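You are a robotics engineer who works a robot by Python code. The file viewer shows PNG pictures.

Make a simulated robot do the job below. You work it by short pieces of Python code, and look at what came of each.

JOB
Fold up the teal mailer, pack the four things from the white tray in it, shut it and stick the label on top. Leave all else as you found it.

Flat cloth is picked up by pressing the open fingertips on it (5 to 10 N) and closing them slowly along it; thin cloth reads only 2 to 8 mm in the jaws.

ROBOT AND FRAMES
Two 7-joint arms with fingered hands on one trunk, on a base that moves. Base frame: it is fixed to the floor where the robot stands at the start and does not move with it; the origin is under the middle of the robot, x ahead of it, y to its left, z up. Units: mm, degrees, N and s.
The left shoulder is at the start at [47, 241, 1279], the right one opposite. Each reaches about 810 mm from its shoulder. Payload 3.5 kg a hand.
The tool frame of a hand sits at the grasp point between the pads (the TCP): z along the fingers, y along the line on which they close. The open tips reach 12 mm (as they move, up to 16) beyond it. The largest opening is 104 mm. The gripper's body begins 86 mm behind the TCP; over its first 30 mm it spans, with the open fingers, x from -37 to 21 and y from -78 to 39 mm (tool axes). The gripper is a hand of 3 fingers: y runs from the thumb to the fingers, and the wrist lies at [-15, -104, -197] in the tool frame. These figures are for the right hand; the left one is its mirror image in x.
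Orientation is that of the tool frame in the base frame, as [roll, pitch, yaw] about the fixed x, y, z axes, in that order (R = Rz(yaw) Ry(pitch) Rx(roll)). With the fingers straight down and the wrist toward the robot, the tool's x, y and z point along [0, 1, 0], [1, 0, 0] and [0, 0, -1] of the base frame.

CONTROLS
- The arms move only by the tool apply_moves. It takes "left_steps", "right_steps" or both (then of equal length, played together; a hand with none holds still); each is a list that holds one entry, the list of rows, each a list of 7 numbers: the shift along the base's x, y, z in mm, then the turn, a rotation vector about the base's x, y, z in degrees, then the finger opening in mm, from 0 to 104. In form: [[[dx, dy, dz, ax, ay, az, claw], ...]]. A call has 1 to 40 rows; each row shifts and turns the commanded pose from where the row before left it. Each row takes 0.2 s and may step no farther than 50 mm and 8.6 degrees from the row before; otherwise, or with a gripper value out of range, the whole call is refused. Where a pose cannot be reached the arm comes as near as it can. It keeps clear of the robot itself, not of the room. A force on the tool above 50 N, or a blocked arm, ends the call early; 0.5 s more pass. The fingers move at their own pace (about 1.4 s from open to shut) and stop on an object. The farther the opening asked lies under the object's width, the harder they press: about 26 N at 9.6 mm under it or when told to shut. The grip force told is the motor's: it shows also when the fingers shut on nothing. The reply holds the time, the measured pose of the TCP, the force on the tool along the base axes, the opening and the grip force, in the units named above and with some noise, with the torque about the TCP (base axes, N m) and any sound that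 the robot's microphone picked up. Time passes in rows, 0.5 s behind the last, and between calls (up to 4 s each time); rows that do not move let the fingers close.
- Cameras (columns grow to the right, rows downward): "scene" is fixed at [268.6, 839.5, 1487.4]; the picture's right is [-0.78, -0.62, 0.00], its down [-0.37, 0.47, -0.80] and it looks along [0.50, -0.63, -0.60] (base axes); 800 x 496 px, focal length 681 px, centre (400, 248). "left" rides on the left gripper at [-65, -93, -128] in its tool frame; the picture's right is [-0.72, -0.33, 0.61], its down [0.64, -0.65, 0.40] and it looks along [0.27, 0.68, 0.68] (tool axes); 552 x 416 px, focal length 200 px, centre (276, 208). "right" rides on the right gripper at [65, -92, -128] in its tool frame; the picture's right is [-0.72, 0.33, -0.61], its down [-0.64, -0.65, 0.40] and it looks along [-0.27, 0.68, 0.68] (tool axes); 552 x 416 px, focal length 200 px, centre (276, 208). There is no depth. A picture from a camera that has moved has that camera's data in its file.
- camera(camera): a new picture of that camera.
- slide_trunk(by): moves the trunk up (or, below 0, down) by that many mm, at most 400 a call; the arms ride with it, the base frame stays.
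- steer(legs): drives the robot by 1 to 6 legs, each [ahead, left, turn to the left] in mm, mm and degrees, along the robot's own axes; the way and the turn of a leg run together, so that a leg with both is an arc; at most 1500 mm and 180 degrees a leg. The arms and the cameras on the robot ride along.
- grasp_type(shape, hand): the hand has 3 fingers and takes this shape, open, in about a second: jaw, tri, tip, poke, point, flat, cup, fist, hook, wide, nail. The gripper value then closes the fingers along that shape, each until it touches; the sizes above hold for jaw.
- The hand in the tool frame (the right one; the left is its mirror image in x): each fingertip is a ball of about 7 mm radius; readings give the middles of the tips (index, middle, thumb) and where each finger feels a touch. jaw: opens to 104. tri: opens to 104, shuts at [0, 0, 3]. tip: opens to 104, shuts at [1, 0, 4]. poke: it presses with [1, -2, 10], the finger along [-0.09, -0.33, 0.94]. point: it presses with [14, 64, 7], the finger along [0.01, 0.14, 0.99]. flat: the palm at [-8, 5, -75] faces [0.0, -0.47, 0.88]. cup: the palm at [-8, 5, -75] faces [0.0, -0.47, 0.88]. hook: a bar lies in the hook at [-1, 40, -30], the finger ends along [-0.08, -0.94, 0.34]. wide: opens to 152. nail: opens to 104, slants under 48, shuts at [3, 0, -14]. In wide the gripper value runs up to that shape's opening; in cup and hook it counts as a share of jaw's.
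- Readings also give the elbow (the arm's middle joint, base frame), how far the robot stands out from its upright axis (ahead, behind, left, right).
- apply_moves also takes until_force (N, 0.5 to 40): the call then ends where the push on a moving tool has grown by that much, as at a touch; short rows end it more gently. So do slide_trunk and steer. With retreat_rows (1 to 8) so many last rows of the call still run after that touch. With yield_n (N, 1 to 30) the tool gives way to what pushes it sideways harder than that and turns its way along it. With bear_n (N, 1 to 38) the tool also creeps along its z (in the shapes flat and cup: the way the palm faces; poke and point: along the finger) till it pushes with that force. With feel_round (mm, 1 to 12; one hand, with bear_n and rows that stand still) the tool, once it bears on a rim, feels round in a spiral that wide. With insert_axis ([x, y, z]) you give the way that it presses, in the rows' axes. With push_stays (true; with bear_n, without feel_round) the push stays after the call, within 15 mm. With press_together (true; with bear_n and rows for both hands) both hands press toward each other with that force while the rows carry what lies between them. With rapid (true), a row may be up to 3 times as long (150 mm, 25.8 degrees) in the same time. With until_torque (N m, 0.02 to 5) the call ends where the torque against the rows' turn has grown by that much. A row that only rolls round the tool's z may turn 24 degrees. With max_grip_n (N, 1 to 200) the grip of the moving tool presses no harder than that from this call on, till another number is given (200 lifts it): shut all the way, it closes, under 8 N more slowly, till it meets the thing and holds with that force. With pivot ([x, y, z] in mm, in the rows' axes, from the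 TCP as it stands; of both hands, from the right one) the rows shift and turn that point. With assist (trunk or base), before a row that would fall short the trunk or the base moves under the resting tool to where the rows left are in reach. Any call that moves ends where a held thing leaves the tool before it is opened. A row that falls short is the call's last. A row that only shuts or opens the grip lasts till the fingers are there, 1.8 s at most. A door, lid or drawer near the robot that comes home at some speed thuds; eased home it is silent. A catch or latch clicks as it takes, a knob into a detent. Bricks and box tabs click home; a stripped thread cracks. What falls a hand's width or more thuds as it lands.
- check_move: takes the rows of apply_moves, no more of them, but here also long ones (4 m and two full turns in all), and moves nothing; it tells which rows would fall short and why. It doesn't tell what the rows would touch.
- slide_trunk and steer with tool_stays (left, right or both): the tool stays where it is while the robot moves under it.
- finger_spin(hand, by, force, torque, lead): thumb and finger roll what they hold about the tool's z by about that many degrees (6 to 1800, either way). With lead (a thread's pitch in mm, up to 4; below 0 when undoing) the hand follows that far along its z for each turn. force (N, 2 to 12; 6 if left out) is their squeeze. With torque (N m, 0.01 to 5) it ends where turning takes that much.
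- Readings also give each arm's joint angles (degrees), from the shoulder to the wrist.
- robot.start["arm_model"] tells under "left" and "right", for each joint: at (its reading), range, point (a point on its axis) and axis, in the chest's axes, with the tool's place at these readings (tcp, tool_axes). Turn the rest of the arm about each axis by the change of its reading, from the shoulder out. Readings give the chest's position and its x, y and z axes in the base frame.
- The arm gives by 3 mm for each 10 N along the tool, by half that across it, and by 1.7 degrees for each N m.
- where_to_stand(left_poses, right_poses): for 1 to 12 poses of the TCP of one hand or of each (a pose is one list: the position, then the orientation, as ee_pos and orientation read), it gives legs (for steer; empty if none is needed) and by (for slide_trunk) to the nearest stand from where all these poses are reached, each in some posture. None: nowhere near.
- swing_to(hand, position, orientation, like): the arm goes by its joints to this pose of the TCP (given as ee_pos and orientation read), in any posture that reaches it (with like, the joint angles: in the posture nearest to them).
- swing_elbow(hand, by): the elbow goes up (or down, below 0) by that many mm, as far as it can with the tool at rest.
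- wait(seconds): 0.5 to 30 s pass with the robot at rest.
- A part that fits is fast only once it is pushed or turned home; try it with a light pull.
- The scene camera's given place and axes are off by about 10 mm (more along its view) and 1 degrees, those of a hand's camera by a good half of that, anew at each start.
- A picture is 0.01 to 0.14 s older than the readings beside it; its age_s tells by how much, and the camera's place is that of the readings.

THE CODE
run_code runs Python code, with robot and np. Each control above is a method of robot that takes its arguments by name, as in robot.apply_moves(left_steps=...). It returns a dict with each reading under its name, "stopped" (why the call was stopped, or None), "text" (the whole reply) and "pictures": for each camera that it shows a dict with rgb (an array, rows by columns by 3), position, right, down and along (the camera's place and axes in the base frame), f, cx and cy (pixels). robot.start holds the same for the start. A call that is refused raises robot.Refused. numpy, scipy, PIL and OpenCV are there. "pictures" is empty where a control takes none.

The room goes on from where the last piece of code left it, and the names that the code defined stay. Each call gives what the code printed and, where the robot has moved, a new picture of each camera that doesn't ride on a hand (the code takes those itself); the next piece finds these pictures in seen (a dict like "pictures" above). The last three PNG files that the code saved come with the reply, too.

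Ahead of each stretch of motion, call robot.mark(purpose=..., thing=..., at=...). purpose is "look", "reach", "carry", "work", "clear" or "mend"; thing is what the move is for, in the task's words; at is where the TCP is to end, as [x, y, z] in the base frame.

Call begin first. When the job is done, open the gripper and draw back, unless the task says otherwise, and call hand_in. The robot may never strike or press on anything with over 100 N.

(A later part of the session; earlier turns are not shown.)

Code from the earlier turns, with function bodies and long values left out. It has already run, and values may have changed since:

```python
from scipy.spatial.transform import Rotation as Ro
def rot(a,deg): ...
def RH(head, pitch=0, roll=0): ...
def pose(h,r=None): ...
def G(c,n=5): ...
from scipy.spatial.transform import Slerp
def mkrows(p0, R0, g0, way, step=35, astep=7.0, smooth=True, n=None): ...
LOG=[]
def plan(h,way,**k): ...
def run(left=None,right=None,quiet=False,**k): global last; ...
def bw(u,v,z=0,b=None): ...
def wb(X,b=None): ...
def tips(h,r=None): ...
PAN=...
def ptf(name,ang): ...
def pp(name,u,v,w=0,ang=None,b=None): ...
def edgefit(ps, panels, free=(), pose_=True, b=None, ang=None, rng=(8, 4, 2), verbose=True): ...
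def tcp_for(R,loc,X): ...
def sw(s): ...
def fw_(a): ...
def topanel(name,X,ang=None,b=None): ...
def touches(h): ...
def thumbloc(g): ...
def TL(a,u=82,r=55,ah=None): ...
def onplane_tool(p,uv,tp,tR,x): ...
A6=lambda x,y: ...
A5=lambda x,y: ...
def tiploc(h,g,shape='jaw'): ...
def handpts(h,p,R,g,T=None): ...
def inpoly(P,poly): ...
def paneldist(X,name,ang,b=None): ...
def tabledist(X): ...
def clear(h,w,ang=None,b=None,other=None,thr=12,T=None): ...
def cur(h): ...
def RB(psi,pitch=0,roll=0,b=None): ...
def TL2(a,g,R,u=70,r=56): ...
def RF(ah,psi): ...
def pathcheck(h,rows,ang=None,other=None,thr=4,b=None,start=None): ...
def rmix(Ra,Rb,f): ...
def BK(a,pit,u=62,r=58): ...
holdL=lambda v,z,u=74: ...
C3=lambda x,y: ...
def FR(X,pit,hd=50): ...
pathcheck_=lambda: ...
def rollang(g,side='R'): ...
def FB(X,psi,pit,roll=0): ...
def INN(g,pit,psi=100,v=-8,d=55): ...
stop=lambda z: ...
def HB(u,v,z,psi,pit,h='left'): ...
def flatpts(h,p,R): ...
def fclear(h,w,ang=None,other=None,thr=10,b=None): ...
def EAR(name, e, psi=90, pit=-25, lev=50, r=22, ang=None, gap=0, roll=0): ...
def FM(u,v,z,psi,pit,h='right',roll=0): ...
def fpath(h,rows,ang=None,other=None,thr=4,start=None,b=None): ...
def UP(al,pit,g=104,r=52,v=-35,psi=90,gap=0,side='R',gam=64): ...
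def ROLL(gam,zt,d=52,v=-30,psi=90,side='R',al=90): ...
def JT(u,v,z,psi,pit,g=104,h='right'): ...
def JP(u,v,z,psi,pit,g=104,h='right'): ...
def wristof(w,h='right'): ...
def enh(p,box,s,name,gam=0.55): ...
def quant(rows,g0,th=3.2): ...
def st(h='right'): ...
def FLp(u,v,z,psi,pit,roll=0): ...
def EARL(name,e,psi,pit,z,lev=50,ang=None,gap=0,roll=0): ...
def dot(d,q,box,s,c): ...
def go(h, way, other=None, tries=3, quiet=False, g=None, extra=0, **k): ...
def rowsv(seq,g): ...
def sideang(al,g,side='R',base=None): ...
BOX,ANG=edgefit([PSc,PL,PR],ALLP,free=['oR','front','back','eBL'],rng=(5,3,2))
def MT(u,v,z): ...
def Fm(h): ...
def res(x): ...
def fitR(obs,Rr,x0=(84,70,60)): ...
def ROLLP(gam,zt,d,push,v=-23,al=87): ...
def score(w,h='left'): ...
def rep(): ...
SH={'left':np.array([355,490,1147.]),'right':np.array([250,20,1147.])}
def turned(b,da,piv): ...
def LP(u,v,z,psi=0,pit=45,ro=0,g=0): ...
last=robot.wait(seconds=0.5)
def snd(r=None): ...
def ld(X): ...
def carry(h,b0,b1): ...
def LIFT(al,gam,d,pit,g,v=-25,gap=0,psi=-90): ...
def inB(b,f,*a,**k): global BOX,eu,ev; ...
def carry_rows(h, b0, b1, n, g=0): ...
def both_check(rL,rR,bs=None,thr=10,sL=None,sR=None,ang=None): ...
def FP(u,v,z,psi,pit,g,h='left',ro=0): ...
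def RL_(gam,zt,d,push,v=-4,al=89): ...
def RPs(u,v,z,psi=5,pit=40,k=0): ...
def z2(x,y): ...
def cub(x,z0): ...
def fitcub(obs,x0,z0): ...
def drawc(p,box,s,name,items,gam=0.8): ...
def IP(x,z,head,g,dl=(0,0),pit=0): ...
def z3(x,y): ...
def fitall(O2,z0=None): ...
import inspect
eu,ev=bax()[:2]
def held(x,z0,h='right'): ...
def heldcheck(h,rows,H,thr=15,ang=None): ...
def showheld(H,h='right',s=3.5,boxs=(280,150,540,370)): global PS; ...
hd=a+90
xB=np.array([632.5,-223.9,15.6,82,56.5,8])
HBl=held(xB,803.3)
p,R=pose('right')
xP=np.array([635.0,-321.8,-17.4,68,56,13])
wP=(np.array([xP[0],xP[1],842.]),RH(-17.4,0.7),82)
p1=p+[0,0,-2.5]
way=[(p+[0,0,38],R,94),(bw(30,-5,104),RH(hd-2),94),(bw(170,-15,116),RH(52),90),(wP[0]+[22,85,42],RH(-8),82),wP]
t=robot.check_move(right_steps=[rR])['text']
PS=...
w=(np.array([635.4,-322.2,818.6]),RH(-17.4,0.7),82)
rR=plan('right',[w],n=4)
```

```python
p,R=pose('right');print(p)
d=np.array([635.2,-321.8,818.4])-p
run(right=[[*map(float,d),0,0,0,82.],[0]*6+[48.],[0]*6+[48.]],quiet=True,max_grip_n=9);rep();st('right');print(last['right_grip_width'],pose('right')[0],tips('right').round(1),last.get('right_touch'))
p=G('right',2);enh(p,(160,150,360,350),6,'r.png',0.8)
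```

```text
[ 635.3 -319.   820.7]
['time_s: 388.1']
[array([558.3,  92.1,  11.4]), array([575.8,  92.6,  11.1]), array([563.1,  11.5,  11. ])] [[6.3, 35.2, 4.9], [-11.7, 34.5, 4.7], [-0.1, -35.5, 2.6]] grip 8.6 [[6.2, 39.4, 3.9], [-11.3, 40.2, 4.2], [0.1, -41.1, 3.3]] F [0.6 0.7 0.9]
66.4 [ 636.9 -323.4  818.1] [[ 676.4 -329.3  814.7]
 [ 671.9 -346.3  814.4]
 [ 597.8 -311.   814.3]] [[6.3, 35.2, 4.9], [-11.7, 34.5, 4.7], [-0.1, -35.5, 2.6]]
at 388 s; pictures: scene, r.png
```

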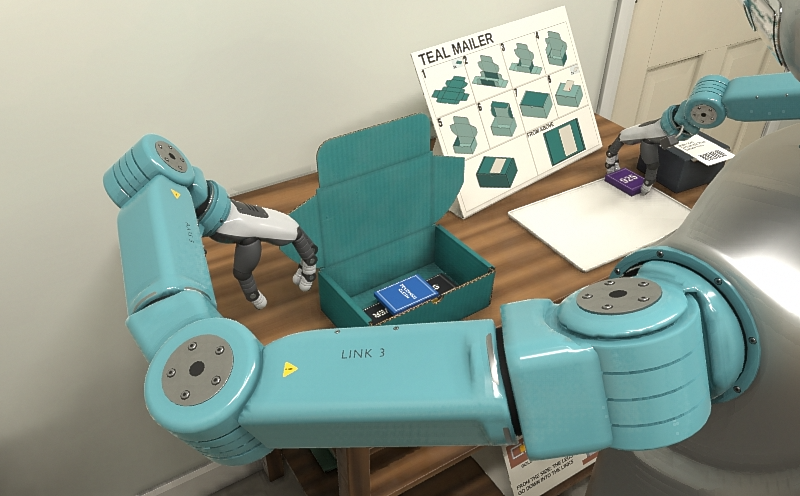

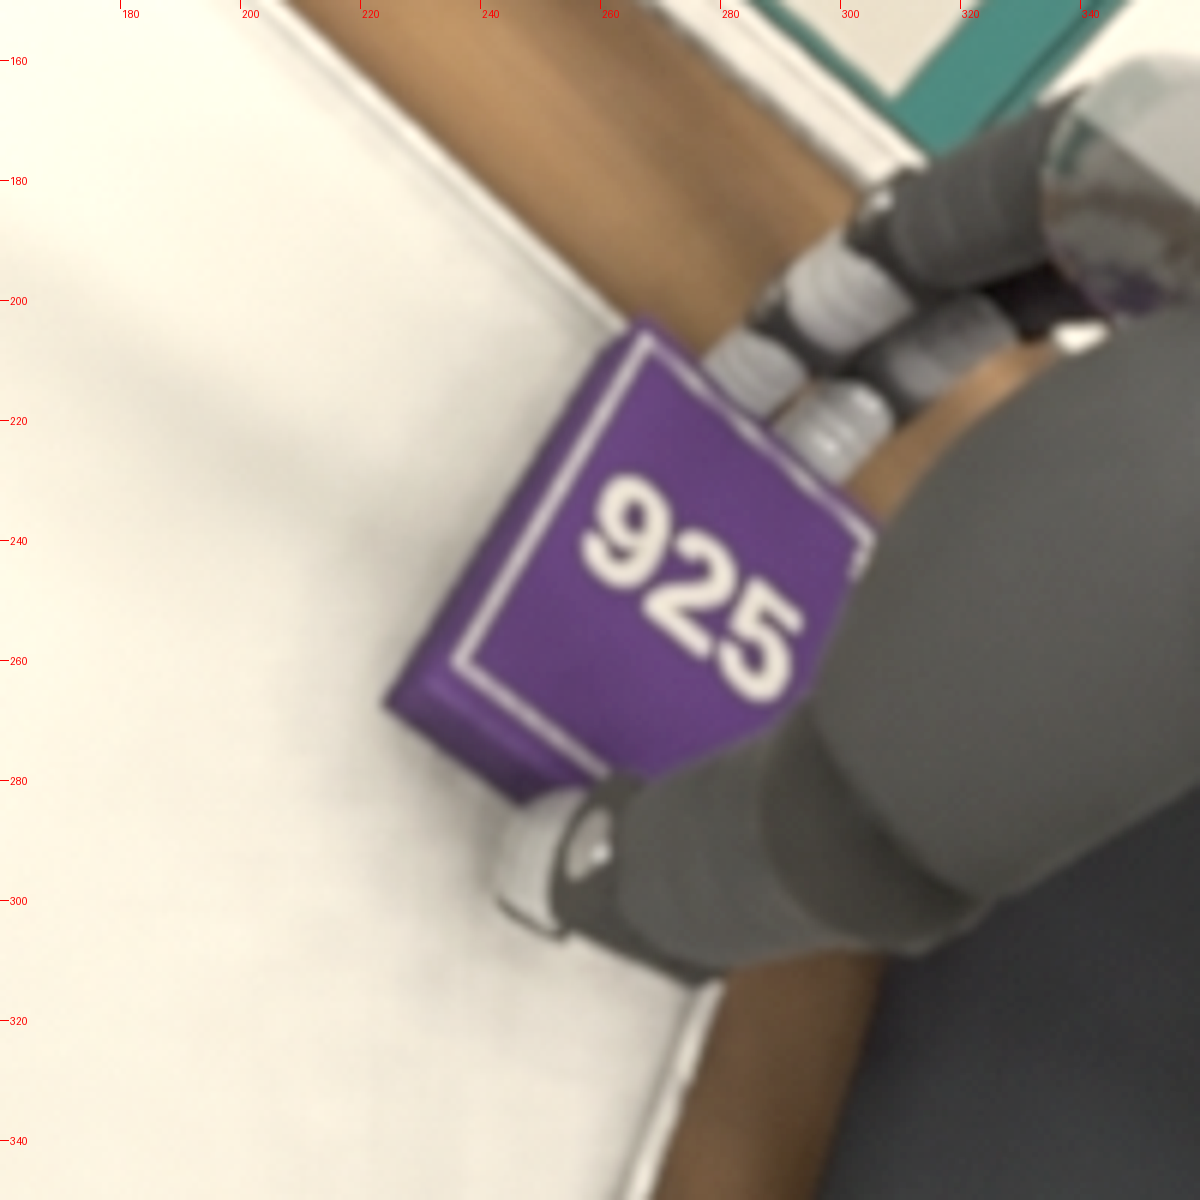

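```python
for i,l in enumerate(LOG):
    if l['time_s']>260: break
    f=lambda h:(np.round(l[h+'_ee_pos']).astype(int).tolist(),np.round(l[h+'_ft_force'],1).tolist(),int(round(l[h+'_grip_width'])),'T' if l.get(h+'_touch') else '-')
    print(i,l['time_s'],*f('left'),'|',*f('right'))
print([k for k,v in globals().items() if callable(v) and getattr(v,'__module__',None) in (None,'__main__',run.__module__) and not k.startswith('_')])
```

```text
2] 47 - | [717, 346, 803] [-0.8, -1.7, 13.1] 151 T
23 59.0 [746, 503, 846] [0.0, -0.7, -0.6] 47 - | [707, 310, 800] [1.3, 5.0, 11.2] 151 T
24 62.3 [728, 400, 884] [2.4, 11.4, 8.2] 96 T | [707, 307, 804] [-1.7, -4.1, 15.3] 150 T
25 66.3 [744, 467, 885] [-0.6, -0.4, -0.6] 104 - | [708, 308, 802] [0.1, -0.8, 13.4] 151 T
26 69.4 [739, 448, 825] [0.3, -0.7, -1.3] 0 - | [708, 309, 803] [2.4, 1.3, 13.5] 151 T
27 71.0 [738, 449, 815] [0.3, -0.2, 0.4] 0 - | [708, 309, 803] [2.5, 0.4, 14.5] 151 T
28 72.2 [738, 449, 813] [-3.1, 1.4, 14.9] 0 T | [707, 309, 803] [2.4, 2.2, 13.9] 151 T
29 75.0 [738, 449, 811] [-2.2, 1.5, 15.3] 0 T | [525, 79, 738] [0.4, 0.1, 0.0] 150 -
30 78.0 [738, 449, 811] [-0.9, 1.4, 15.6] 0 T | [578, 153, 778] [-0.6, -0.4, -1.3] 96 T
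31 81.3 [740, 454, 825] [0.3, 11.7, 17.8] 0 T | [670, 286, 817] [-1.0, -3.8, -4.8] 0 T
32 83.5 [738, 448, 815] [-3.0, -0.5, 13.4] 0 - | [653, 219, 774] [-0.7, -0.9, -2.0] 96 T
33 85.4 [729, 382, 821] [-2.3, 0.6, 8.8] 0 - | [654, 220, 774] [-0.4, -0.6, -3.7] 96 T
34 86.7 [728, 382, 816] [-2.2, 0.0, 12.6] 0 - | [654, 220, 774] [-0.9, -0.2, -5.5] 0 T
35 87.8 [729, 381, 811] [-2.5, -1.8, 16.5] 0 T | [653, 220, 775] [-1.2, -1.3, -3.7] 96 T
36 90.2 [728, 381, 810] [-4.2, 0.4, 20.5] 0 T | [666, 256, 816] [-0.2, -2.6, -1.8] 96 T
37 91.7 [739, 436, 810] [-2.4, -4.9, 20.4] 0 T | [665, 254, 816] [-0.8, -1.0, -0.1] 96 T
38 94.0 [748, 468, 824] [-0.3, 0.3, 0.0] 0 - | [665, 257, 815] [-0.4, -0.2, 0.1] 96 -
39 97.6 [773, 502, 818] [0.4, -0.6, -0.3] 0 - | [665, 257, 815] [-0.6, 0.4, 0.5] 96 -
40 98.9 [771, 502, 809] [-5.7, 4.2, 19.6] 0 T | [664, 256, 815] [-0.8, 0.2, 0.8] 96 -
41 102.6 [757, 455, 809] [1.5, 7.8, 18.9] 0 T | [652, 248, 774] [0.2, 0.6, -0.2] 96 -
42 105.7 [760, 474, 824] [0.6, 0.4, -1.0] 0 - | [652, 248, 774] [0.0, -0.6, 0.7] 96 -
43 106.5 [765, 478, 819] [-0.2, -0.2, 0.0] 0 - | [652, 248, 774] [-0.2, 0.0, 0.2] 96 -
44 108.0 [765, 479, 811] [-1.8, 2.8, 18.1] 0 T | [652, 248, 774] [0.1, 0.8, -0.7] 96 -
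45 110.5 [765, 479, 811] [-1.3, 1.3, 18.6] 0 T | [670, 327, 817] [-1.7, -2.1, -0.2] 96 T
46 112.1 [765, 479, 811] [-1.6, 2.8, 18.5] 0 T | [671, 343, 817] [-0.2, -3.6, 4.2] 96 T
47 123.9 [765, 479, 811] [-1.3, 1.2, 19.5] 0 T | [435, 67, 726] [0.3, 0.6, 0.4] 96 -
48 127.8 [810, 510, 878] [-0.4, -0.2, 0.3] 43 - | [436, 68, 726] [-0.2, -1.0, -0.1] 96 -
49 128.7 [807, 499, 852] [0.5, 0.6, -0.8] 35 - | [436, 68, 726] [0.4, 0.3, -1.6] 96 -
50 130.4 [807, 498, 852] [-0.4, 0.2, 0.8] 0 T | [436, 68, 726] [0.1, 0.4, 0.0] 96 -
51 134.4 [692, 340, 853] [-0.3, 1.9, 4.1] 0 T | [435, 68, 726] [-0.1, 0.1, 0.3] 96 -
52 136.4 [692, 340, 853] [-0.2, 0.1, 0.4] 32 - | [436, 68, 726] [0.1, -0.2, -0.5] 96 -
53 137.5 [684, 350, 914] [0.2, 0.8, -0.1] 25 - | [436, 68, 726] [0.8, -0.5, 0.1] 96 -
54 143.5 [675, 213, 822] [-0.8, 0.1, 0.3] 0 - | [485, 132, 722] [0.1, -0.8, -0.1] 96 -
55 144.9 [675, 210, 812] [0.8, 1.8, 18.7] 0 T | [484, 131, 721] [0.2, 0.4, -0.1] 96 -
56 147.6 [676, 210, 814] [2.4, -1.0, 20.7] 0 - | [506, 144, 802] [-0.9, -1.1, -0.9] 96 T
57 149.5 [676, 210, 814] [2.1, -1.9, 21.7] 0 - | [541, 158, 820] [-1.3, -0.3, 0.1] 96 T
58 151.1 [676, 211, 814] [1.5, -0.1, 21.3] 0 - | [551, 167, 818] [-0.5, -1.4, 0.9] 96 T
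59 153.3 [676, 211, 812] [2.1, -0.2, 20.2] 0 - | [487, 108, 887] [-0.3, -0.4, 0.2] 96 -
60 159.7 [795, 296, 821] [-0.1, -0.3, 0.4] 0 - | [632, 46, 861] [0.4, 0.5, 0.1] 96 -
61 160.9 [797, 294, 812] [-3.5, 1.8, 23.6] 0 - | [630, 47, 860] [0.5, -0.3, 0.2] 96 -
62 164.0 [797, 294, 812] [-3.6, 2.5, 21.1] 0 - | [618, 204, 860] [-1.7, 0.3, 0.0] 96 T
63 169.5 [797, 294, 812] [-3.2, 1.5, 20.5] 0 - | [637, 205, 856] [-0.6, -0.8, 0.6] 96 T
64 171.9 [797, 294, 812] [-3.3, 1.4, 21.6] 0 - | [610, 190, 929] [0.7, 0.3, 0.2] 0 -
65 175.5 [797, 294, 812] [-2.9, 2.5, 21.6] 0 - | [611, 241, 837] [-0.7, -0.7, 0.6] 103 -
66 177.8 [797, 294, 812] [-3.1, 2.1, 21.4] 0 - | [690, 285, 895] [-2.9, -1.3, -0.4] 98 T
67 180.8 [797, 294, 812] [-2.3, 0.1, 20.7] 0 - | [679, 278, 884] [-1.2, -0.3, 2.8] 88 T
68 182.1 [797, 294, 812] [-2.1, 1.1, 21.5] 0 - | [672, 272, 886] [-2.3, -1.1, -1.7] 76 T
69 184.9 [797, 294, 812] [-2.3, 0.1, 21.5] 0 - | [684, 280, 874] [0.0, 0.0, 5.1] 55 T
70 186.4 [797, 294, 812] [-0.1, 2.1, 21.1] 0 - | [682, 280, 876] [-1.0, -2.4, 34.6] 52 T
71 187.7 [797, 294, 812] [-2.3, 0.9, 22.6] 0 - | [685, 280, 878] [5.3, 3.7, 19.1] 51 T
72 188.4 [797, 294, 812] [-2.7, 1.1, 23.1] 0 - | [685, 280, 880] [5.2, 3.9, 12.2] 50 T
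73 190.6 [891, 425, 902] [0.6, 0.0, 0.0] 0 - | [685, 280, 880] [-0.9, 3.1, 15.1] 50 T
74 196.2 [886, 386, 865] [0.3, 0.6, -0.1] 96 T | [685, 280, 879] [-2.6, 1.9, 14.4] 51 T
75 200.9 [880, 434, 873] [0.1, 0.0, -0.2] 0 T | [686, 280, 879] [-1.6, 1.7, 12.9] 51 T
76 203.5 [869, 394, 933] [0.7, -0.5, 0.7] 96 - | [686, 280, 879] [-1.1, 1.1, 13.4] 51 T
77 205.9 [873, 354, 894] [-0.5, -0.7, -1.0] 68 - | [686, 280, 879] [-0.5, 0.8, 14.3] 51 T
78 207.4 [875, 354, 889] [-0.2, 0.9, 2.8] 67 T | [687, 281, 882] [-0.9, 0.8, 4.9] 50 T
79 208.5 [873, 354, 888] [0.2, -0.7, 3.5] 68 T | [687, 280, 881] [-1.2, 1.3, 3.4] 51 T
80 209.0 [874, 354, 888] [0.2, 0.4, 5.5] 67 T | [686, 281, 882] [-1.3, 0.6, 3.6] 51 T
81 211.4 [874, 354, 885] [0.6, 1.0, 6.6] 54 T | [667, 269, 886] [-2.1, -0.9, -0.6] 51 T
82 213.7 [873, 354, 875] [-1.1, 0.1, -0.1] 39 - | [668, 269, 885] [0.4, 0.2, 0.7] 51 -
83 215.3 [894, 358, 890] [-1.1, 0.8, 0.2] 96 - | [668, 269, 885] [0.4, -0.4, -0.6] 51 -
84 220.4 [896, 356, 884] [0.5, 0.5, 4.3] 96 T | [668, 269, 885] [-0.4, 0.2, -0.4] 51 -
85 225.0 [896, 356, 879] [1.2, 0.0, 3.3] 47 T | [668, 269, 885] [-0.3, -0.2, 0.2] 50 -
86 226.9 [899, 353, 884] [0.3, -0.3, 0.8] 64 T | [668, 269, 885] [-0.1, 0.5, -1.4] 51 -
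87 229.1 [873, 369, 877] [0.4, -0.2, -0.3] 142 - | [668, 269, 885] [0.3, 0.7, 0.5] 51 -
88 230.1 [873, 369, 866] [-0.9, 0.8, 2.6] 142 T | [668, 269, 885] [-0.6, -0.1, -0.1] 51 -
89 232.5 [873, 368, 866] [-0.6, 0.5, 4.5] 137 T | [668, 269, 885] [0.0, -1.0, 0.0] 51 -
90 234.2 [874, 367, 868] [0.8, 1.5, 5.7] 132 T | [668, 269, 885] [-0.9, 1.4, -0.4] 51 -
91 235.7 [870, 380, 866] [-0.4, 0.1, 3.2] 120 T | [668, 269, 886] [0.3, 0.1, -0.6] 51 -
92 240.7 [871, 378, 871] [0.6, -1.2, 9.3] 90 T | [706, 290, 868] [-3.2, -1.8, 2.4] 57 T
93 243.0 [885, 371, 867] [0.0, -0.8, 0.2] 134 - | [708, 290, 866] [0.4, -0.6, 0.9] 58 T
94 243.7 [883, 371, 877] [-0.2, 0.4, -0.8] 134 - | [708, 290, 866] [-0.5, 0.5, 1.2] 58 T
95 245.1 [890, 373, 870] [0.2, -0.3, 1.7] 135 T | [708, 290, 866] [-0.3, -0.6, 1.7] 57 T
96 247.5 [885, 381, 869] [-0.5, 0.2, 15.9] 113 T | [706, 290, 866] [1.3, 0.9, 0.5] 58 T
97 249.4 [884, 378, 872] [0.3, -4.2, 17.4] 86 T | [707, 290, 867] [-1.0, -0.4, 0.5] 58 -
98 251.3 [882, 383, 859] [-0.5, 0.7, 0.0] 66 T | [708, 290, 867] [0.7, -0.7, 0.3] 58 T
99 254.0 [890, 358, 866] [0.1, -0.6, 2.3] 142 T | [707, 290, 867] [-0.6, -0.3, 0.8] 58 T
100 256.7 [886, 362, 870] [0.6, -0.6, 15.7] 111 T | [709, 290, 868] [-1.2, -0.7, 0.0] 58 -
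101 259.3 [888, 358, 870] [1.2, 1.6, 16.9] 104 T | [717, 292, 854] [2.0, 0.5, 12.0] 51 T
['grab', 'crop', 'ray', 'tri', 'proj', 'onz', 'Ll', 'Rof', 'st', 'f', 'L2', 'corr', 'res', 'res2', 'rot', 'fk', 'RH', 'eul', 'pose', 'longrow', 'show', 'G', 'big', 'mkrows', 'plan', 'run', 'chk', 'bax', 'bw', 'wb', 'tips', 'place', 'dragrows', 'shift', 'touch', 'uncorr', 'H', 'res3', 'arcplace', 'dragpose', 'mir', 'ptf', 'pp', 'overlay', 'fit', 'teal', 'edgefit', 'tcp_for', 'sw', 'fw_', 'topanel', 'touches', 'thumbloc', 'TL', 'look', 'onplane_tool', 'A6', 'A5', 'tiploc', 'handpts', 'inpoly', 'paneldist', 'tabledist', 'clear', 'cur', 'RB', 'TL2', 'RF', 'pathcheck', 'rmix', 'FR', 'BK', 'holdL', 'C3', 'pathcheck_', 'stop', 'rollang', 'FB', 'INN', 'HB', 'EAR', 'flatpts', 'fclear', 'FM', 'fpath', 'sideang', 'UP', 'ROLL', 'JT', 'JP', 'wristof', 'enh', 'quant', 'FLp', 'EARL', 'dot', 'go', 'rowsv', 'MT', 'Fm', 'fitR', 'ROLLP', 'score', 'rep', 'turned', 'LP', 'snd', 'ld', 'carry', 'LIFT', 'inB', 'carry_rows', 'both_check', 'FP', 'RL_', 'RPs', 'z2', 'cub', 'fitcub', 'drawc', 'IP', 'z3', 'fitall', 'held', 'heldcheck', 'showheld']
at 388 s; pictures: none, as the robot has not moved
```

```python
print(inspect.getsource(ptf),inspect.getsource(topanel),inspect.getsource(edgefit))
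for a_ in [dict(),dict(wL=90),dict(wL=160),dict(lid=90),dict(lid=90,tuck=90,wL=90)]:
    A=dict(ANG,**a_);print(a_,wb(pp('wL',-97.3,170,0,A)).round(1),wb(pp('wL',-97.3,170,-2.5,A)).round(1),wb(pp('wL',-145.3,190,-2.5,A)).round(1),wb(pp('lid',0,267,0,A)).round(1),wb(pp('tuck',0,334,-2.5,A)).round(1))
print(wb(pp('front',0,-138.5,0)),wb(pp('sL',-184,0,-2.5)),wb(pp('iL',-200,0,-2.5)),wb(pp('oL',-150,0,-2.5)))
```

```text
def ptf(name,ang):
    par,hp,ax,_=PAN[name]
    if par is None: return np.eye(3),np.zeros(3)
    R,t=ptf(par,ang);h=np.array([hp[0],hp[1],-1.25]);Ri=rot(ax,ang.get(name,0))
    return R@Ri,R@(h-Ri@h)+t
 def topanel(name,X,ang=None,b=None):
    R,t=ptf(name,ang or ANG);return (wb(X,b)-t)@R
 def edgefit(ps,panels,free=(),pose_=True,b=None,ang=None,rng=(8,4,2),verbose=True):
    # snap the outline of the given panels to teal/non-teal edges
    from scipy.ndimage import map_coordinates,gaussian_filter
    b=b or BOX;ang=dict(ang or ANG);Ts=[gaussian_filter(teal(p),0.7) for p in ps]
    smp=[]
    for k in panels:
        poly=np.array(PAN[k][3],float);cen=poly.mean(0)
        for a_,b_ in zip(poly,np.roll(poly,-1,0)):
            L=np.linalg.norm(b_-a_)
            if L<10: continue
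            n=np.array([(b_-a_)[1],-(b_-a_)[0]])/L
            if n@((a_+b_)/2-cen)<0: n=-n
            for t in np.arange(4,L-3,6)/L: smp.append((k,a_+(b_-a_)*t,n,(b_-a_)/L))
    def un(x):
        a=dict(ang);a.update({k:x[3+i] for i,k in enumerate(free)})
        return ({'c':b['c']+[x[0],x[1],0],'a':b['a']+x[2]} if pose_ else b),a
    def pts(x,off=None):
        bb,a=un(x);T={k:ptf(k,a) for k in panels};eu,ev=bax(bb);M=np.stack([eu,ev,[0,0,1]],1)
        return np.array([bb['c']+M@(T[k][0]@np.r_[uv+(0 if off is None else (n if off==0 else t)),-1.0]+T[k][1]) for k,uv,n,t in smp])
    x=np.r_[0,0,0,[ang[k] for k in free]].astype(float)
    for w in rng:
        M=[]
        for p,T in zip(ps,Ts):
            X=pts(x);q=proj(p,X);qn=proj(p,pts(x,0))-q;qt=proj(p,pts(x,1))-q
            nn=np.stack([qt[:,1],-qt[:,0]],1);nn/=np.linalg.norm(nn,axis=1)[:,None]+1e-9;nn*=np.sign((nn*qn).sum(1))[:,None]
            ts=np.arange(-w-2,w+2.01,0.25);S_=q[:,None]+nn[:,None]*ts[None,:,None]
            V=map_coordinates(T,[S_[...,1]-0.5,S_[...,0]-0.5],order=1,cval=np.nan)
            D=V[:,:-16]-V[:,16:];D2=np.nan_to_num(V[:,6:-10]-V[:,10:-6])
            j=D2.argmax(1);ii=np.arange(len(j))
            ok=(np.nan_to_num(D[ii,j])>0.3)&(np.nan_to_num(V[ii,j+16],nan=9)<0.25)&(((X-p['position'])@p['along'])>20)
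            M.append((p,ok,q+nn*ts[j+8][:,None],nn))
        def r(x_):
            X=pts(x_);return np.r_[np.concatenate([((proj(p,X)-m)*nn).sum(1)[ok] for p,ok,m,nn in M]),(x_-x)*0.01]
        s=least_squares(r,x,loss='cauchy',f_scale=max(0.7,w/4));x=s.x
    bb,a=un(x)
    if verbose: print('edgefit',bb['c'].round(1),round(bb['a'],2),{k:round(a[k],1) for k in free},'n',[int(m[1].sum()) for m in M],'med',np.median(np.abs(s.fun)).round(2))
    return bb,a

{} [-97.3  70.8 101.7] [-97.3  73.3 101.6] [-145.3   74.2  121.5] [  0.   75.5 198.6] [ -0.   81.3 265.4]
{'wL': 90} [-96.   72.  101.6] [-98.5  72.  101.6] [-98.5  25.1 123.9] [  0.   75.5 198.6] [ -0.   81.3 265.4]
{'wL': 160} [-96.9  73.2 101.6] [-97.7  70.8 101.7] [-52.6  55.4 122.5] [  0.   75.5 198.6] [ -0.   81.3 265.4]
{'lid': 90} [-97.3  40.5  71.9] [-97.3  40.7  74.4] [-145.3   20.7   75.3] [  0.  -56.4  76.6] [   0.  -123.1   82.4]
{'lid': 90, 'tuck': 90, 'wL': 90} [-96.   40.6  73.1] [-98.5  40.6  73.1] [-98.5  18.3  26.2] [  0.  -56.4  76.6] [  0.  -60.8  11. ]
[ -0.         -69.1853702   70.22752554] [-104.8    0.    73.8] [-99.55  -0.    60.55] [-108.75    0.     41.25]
at 388 s; pictures: none, as the robot has not moved
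```

```python
LENS={'lid':195.,'wL':122.,'wR':122.,'tuck':183.}
KC=1.0/52   # N mm per mm per degree
def closest(L,poly):
    ins=inpoly(L[:,:2],poly);best=np.full(len(L),1e9);Q=L[:,:2].copy()
    for a,c in zip(poly,np.roll(poly,-1,0)):
        t=np.clip((L[:,:2]-a)@(c-a)/((c-a)@(c-a)),0,1);q=a+t[:,None]*(c-a);d=np.linalg.norm(L[:,:2]-q,axis=1)
        m=(d<best)&~ins;Q[m]=q[m];best=np.minimum(best,d)
    return np.c_[Q,np.full(len(L),-1.25)]
def rod(ax,deg):
    ax=np.array(ax,float);t=np.radians(deg);K=np.array([[0,-ax[2],ax[1]],[ax[2],0,-ax[0]],[-ax[1],ax[0],0]]);return np.eye(3)+np.sin(t)*K+(1-np.cos(t))*K@K
class Sim:
    def __init__(s,dofs,ang,mu=1.0,rest=None,mub=0.5,kn=4.):
        s.d=dofs;s.ang=dict(ang);s.mu=mu;s.mub=mub;s.kn=kn;s.q=np.array([ang[k] for k in dofs],float)
        s.rest=np.array([(rest or {}).get(k,ang[k]) for k in dofs],float);s.k=np.array([KC*LENS[k] for k in dofs]);s.anc={};s.Tb=ptf('back',ang)
        s.pan=['lid','wL','wR','tuck']
    def fk(s,q):
        A=dict(s.ang,**dict(zip(s.d,q)));T={'back':s.Tb};H={}
        for k in s.pan:
            par,hp,ax,_=PAN[k];R,t=T[par];h=np.array([hp[0],hp[1],-1.25]);Ri=rod(ax,A[k]);T[k]=(R@Ri,R@(h-Ri@h)+t);H[k]=(R@h+t,R@np.array(ax,float))
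        return T,H
    def plast(s,q):
        r=s.rest.copy();up=0.77*(q-40);dn=0.77*(q+40);return np.minimum(np.maximum(r,up),dn)
    def forces(s,q,X,Rd,N,commit=False):
        T,H=s.fk(q);tau=-s.k*(q-s.plast(q));anc={};info=[];Ft=np.zeros(3);Mt=np.zeros(3)
        def add(k,P,F):
            for j,dn in enumerate(s.d):
                if dn==k or dn=='lid': tau[j]+=np.cross(P-H[dn][0],F)@H[dn][1]
        for k in s.pan:
            R,t=T[k];L=(X-t)@R;near=np.where(np.abs(L[:,2]+1.25)<Rd+1.25)[0]
            if not len(near): continue
            Q=closest(L[near],np.array(PAN[k][3],float));D=Q-L[near];d=np.linalg.norm(D,axis=1);pen=Rd[near]+1.25-d
            for nm in set(N[near][pen>0]):
                i=np.argmax(np.where(N[near]==nm,pen,-1));n=D[i]/max(d[i],1e-6);fn=s.kn*pen[i];f=fn*n
                key=(k,nm);ii=near[i]
                if key in s.anc:
                    i0,a0=s.anc[key];off=L[i0]-a0;off-=n*(off@n);ft=s.kn*off;m=np.linalg.norm(ft)
                    if m>s.mu*fn: ft*=s.mu*fn/m
                else: ft=np.zeros(3)
                f=f+ft;anc[key]=(ii,L[ii]-ft/s.kn);P=R@Q[i]+t;F=R@f;add(k,P,F);Ft+=F;Mt+=np.cross(P,F)
                info.append(f'{k}/{nm}@({Q[i][0]:.0f},{Q[i][1]:.0f}) N{fn:.1f} r{np.linalg.norm(ft)/max(fn,1e-6):.2f}')
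        # wing edges on the side wall tops
        for k,sg in(('wL',-1),('wR',1)):
            R,t=T[k];po=np.array(PAN[k][3],float)[:6];E=np.concatenate([np.linspace(a,b,8) for a,b in zip(po[:-1],po[1:])]);E=np.c_[E,np.full(len(E),-2.5)]@R.T+t
            u=sg*E[:,0];m=(u>99.55)&(u<110)&(E[:,2]<73.8)&(E[:,1]<67)
            if m.any():
                pz=73.8-E[:,2];pu=u-99.55;pe=np.where(m,np.minimum(pz,pu),-1);i=pe.argmax();F=s.kn*pe[i]*(np.array([0,0,1.]) if pz[i]<pu[i] else np.array([-sg,0,0.]));add(k,E[i],F);info.append(f'{k}/wall N{s.kn*pe[i]:.1f}')
        if commit: s.anc=anc;s.rest=s.plast(q);s.info=info;s.F=Ft;s.M=Mt
        return tau
    def step(s,X,Rd,N):
        q=s.q.copy();n=len(q)
        for it in range(40):
            t=s.forces(q,X,Rd,N)
            if np.abs(t).max()<0.7: break
            J=np.stack([(s.forces(q+0.01*np.eye(n)[j],X,Rd,N)-t)/0.01 for j in range(n)],1)
            A=-J+np.eye(n)*1.0
            ev_=np.linalg.eigvals(A).real.min()
            if ev_<0.5: A=A+np.eye(n)*(1.5-ev_)
            dq=np.linalg.solve(A,t);m=np.abs(dq).max();q+=dq*min(1,(1.5 if it<15 else 0.3)/m)*(1 if it<15 else 0.5)
        s.q=q;s.forces(q,X,Rd,N,True);s.err=np.abs(t).max()
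    def run(s,h,way,ds=1.0,pr=True,names=None):
        for j,(a,b) in enumerate(zip(way[:-1],way[1:])):
            n=int(max(np.linalg.norm(b[0]-a[0])/ds,Ro.from_matrix(b[1]@a[1].T).magnitude()*57.3/ds,abs(a[2]-b[2])/2/ds))+1;S=Slerp([0,1],Ro.from_matrix([a[1],b[1]]))
            for f in np.linspace(0,1,n+1)[1:]:
                X,Rd,N=handpts(h,a[0]+(b[0]-a[0])*f,S(f).as_matrix(),a[2]+(b[2]-a[2])*f);s.step(wb(X),Rd,N)
            if pr: print('  ',j+1,s.q.round(0),'rest',s.rest.round(0),'F',s.F.round(1),s.info,'' if s.err<3 else f'err{s.err:.0f}')
def RS(h,yaw=0,dip=0,twist=0):
    # hand from its own side, pointing at the box; thumb in front, fingers behind; yaw>0 points it toward the back; dip>0 points it down
    sg=1 if h=='left' else -1;z=sg*eu;y=ev;R=np.stack([np.cross(y,z),y,z],1)
    return rot([0,0,1],sg*yaw)@rot(ev,sg*dip)@R@rot([0,0,1],twist)
def lidpt(h,s_,f,hh):
    # s_: inward from the wing hinge, f: in front of the lid's inner face, hh: above the lid hinge
    sg=-1 if h=='left' else 1;return pp('lid',sg*(97.3-s_),140+hh,f,dict(ANG,lid=0))
def TH(h,s_,f,hh,yaw,dip,g):
    R=RS(h,yaw,dip);return (tcp_for(R,tiploc(h,g)[2],lidpt(h,s_,f,hh)),R,g)
def arcT(th,r): t=np.radians(th);return (-r*np.cos(t)-8.25*np.sin(t),-1.25+r*np.sin(t)-8.25*np.cos(t))
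print(RS('left',0,20).round(2),RS('right',0,20).round(2))
def pathT(h,g=26,r=25,yaw=0,dip=15):
    W=[TH(h,-r-4,-22,27,yaw,dip,g)]
    for th,hh in((0,27),(22,27),(45,27),(68,27),(90,28)): W.append(TH(h,*arcT(th,r),hh,yaw,dip,g))
    f=arcT(90,r)[1]
    W+=[TH(h,5,f,32,yaw,dip,g),TH(h,20,f,38,yaw,dip,g),TH(h,33,f,46,yaw,dip,g),TH(h,45,f,54,yaw,dip,g)]
    return W
for mu in(0.5,1.1):
    print('mu',mu);S_=Sim(['lid','wL'],ANG,mu);S_.run('left',pathT('left'))
```

```text
[[ 0.1   0.96 -0.27]
 [ 0.33 -0.29 -0.9 ]
 [-0.94 -0.   -0.34]] [[ 0.1   0.96  0.27]
 [ 0.33 -0.29  0.9 ]
 [ 0.94  0.   -0.34]]
mu 0.5
   1 [3. 8.] rest [0. 0.] F [ 0.4 -0.3  0.1] ['wL/thumb@(-146,176) N0.5 r0.50'] 
   2 [ 7. 16.] rest [0. 0.] F [-0.1 -0.9  0.2] ['wL/thumb@(-144,174) N0.8 r0.50'] 
   3 [14. 31.] rest [0. 0.] F [ 2.2 -2.5  0.9] ['wL/thumb@(-120,169) N3.1 r0.50'] 
   4 [ 8. 61.] rest [ 0. 16.] F [ 4.2 -2.2  1.4] ['wL/thumb@(-120,170) N4.7 r0.34'] 
   5 [ 5. 87.] rest [ 0. 36.] F [ 5.1 -2.1  1.8] ['wL/thumb@(-120,170) N5.2 r0.50'] 
   6 [ -3. 116.] rest [ 0. 58.] F [ 5.8 -0.   0.5] ['wL/thumb@(-123,171) N5.2 r0.50'] 
   7 [ -7. 136.] rest [ 0. 74.] F [4.8 0.7 1.4] ['lid/index@(-75,187) N1.4 r0.50', 'wL/thumb@(-132,175) N4.2 r0.50'] 
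   8 [ -6. 147.] rest [ 0. 83.] F [3.7 0.7 1.5] ['lid/index@(-62,195) N1.8 r0.50', 'wL/thumb@(-141,183) N3.5 r0.50'] 
   9 [ -5. 154.] rest [ 0. 88.] F [3.  0.6 1.3] ['lid/index@(-50,202) N1.8 r0.50', 'wL/thumb@(-151,191) N2.9 r0.50'] 
mu 1.1
   1 [2. 9.] rest [0. 0.] F [ 0.9 -0.3  0.2] ['wL/thumb@(-146,176) N0.6 r1.10'] 
   2 [ 7. 16.] rest [0. 0.] F [-0.5 -1.   0.5] ['wL/thumb@(-144,174) N0.8 r1.10'] 
   3 [ 4. 39.] rest [0. 0.] F [ 3.  -2.6  3.4] ['wL/thumb@(-122,168) N3.8 r0.93'] 
   4 [ 2. 65.] rest [ 0. 19.] F [ 3.7 -2.2  2.6] ['wL/thumb@(-122,168) N4.4 r0.59'] 
   5 [-0. 87.] rest [ 0. 36.] F [ 4.5 -3.4  4.1] ['wL/thumb@(-123,168) N4.7 r1.10'] 
   6 [ -6. 114.] rest [ 0. 57.] F [ 6.2 -1.5  3.4] ['wL/thumb@(-125,169) N4.9 r1.10'] 
   7 [ -7. 136.] rest [ 0. 74.] F [ 6.8 -0.2  3.4] ['lid/index@(-75,187) N1.2 r1.10', 'wL/thumb@(-132,175) N4.2 r1.10'] 
   8 [ -6. 147.] rest [ 0. 83.] F [5.9 0.2 3.5] ['lid/index@(-62,195) N1.7 r1.10', 'wL/thumb@(-141,183) N3.5 r1.10'] 
   9 [ -5. 154.] rest [ 0. 88.] F [5.  0.3 3.1] ['lid/index@(-50,202) N1.7 r1.10', 'wL/thumb@(-151,191) N2.9 r1.10']
at 388 s; pictures: none, as the robot has not moved
```

```python
def pathT(h,g=20,r=24,yaw=0,dip=15):
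    W=[TH(h,-r-4,-28,28,yaw,dip,g)]
    for th,hh in((0,28),(22,27),(45,26),(68,26),(90,26)): W.append(TH(h,*arcT(th,r),hh,yaw,dip,g))
    f=arcT(90,r)[1]-2
    W+=[TH(h,5,f,28,yaw,dip,g),TH(h,20,f,35,yaw,dip,g),TH(h,33,f,44,yaw,dip,g),TH(h,46,f,53,yaw,dip,g)]
    return W
WL=pathT('left')
for mu in(0.5,1.1):
    print('mu',mu);S_=Sim(['lid','wL'],ANG,mu);S_.run('left',WL)
wRs=(bw(0,-2,44),RH(hd,0.5),68)
A0=dict(ANG,wL=90)
for w in WL: print(wb(w[0]).round(0),np.linalg.norm(wristof(w,'left')-SH['left']).round(0),clear('left',w,dict(ANG,wL=-179),other=wRs,thr=14))
pl,Rl=pose('left');Rm=Slerp([0,1],Ro.from_matrix([Rl,WL[0][1]]))
wayL=[(bw(-228,45,130),Rm(0.5).as_matrix(),30),(bw(-212,108,116),Rm(0.9).as_matrix(),20),(WL[0][0]-35*eu+[0,0,3],WL[0][1],20),WL[0]]
rL=quant(plan('left',wayL,n=21),44);rL[-1][6]=20.
pathcheck('left',rL,thr=10)
print(np.round([r[6] for r in rL]),max(np.linalg.norm(r[3:6]) for r in rL))
print(robot.check_move(left_steps=[rL+mkrows(*WL[0],WL[1:],n=12)])['text'])
```

```text
mu 0.5
   1 [ 4. 10.] rest [0. 0.] F [ 0.4 -0.4  0.1] ['wL/thumb@(-146,176) N0.5 r0.50'] 
   2 [ 8. 17.] rest [0. 0.] F [-0.1 -0.9  0.1] ['wL/thumb@(-143,174) N0.9 r0.50'] 
   3 [13. 31.] rest [0. 0.] F [ 2.6 -2.4  0.8] ['wL/thumb@(-119,168) N3.3 r0.50'] 
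   4 [ 8. 61.] rest [ 0. 16.] F [ 4.4 -2.2  1.3] ['wL/thumb@(-119,168) N4.9 r0.32'] 
   5 [ 6. 86.] rest [ 0. 36.] F [ 5.4 -1.3  0.6] ['wL/thumb@(-119,168) N5.5 r0.21'] 
   6 [ -1. 119.] rest [ 0. 61.] F [ 6.3  1.3 -1.9] ['wL/thumb@(-119,168) N6.2 r0.42'] 
   7 [ -4. 142.] rest [ 0. 79.] F [5.6 0.5 1.9] ['lid/index@(-75,183) N2.4 r0.50', 'wL/thumb@(-128,173) N4.8 r0.50'] 
   8 [ -3. 154.] rest [ 0. 87.] F [4.  0.5 1.9] ['lid/index@(-62,192) N2.5 r0.50', 'wL/thumb@(-138,183) N3.8 r0.50'] 
   9 [ -3. 160.] rest [ 0. 92.] F [3.1 0.4 1.6] ['lid/index@(-49,201) N2.2 r0.50', 'wL/thumb@(-149,192) N3.1 r0.50'] 
mu 1.1
   1 [ 3. 10.] rest [0. 0.] F [ 0.8 -0.4  0.2] ['wL/thumb@(-146,176) N0.6 r1.10'] 
   2 [ 8. 16.] rest [0. 0.] F [-0.6 -1.1  0.2] ['wL/thumb@(-143,174) N0.8 r1.10'] 
   3 [ 7. 36.] rest [0. 0.] F [ 3.9 -1.9  1.3] ['wL/thumb@(-120,167) N3.7 r0.69'] 
   4 [ 3. 64.] rest [ 0. 18.] F [ 4.6 -1.1  0.8] ['wL/thumb@(-120,167) N4.6 r0.29'] 
   5 [ 2. 87.] rest [ 0. 36.] F [ 5.1 -0.3 -0. ] ['wL/thumb@(-121,167) N5.1 r0.00'] 
   6 [ -4. 118.] rest [ 0. 60.] F [ 5.5  2.  -2.2] ['lid/index@(-90,176) N0.4 r1.10', 'wL/thumb@(-121,166) N5.8 r0.34'] 
   7 [ -4. 142.] rest [ 0. 79.] F [ 8.4 -0.3  4.4] ['lid/index@(-75,183) N2.1 r1.10', 'wL/thumb@(-128,173) N4.8 r1.10'] 
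   8 [ -3. 154.] rest [ 0. 87.] F [6.7 0.1 4.3] ['lid/index@(-62,192) N2.4 r1.10', 'wL/thumb@(-138,183) N3.8 r1.10'] 
   9 [ -3. 160.] rest [ 0. 92.] F [5.5 0.2 3.4] ['lid/index@(-49,201) N2.1 r1.10', 'wL/thumb@(-149,192) N3.1 r1.10'] 
[-128.  115.   99.] 539.0 
[-124.   97.  100.] 521.0 
[-125.   87.   99.] 514.0 
[-123.   77.   99.] 505.0 
[-116.   69.   99.] 496.0 lid/index:12 wL/index:12
[-108.   64.   99.] 489.0 back/middle:11 oL/middle:13 lid/index:2+middle:5 wL/index:2+middle:5
[-95.  66. 101.] 485.0 lid/index:2+middle:3+thumb:14 wL/index:2+middle:3+thumb:14
[-80.  67. 108.] 478.0 lid/index:2+middle:3+thumb:14 wL/index:2+middle:3
[-67.  67. 117.] 471.0 lid/index:2+middle:3+thumb:14 wL/index:2+middle:3
[-54.  68. 126.] 465.0 lid/index:2+middle:3+thumb:14 wL/index:2+middle:2
  row 21 wL/thumb:8
[44. 44. 40. 40. 40. 35. 35. 35. 31. 31. 31. 27. 27. 27. 23. 23. 23. 20. 20. 20. 20.] 5.461806460218697
left hand would fall short: row 12, 13, 14 (row 12: the arm is stretched; short by 11.0 mm and 5.0 degrees; another posture of the arm reaches the last pose; with assist the robot looks for a place from which the rows are in reach)
left fingertips at the last pose, as now bent (base frame): [[853.0, 251.0, 934.0], [854.0, 255.0, 917.0], [797.0, 270.0, 927.0]]
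at 388 s; pictures: scene
```

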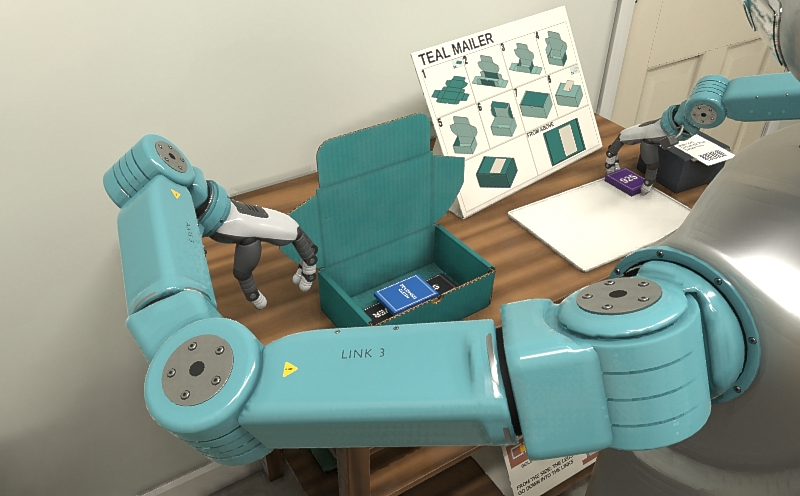

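```python
Rt=RS('left',12,25)
Rm=Slerp([0,1],Ro.from_matrix([Rl,Rt]))
wayL=[(bw(-205,35,128),Rm(0.62).as_matrix(),30),(bw(-188,88,112),Rt,20),(bw(-165,114,104),RS('left',6,19),20),WL[0]]
rL=quant(plan('left',wayL,n=21),44);rL[-1][6]=20.
pathcheck('left',rL,thr=12)
print(np.round([r[6] for r in rL]),max(np.linalg.norm(r[3:6]) for r in rL))
print(robot.check_move(left_steps=[rL+mkrows(*WL[0],WL[1:],n=12)])['text'])
p,R=pose('right')
xP=np.array([636.0,-323.0,-17.4,69,56,13.5]);HP=held(xP,803.3)
way=[(p+[0,0,14],R,48),(p+[2,14,62],RH(-12,0.5),48),(bw(190,-5,116),RH(58,0.5),48),(bw(40,-3,112),RH(hd,0.5),48),(bw(2,-3,84),RH(hd,0.5),48),(bw(1,-2.5,56),RH(hd,0.5),48)]
rR=plan('right',way,n=19)
rR=rR+[[0,0,-7.,0,0,0,48.]]
rR=[[x*0.3 for x in rR[0][:6]]+[48.],[x*0.7 for x in rR[0][:6]]+[48.]]+rR[1:]
print(len(rR),max(np.linalg.norm(r[3:6]) for r in rR),max(np.linalg.norm(r[:3]) for r in rR),np.round([r[:3] for r in rR[:3]],1))
pathcheck('right',[r[:6]+[70] for r in rR],thr=14);heldcheck('right',rR,HP)
both_check(rL,[r[:6]+[70] for r in rR],thr=11)
print(robot.check_move(right_steps=[rR],left_steps=[rL])['text'])
```

```text
row 21 wL/thumb:8+thumbP:11
[44. 44. 40. 40. 40. 37. 37. 37. 33. 33. 33. 29. 29. 29. 25. 25. 25. 21. 21. 21. 20.] 6.114065584987262
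every row is in reach
left fingertips at the last pose, as now bent (base frame): [[853.0, 251.0, 933.0], [854.0, 255.0, 917.0], [797.0, 270.0, 927.0]]
21 6.59504844427233 41.24865216810499 [[ 0.1  1.  11.2]
 [ 0.3  2.3 26.2]
 [ 1.8 12.7 25.8]]
row 21 L wL/thumb:8
every row is in reach
left fingertips at the last pose, as now bent (base frame): [[920.0, 308.0, 906.0], [921.0, 313.0, 890.0], [864.0, 328.0, 900.0]]
right fingertips at the last pose, as now bent (base frame): [[749.0, 272.0, 849.0], [766.0, 268.0, 849.0], [732.0, 193.0, 849.0]]
at 388 s; pictures: scene
```

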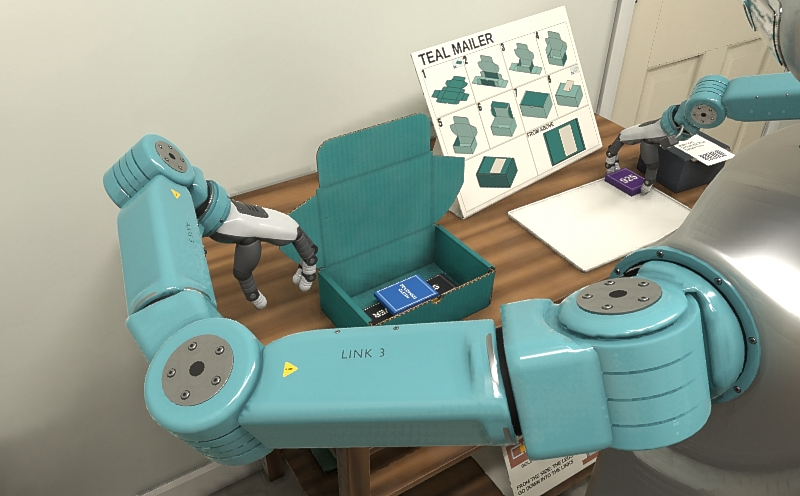

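```python
for r in rL:
    if r[6]<22: r[6]=20.
robot.mark(purpose='carry',thing='purple box into the mailer',at=[float(v) for v in bw(1,-2.5,44)])
run(left=rL,right=rR,quiet=True);rep();st('right');print(last['right_grip_width'],last.get('right_touch'),wb(pose('right')[0]));st('left');print(wb(pose('left')[0]),last['left_joint angles'])
showheld(HP)
enh(PS['left'],(0,0,552,416),2.2,'l.png',0.8)
```

```text
['time_s: 392.8']
[array([-39. ,  -9.3,  45.6]), array([-39.4,   8.1,  45.4]), array([40.7, -3. , 45.7])] [[6.4, 34.7, 3.9], [-10.1, 34.3, 3.8], [1.0, -36.3, 2.8]] grip 9.1 [[6.4, 39.2, 3.9], [-11.0, 39.5, 4.0], [0.4, -40.5, 3.0]] F [ 0.9 -0.2 -0.1]
67.2 [[6.4, 34.7, 3.9], [-10.1, 34.3, 3.8], [1.0, -36.3, 2.8]] [ 0.20822556 -2.75053183 49.1       ]
[array([-124. ,  131.1,  104.6]), array([-128.4,  131.6,   87.3]), array([-126.9,   96. ,   98. ])] None grip 0.1 [[-6.5, 17.0, 3.8], [11.4, 17.4, 4.1], [0.6, -18.1, 2.8]] F [-0.4  0.2 -0.3]
[-129.39973453  114.14936843   99.3       ] [67.8, 42.8, -71.6, 55.9, -17.0, 43.1, 159.2]
at 393 s; pictures: scene, a.png, r.png, l.png
```

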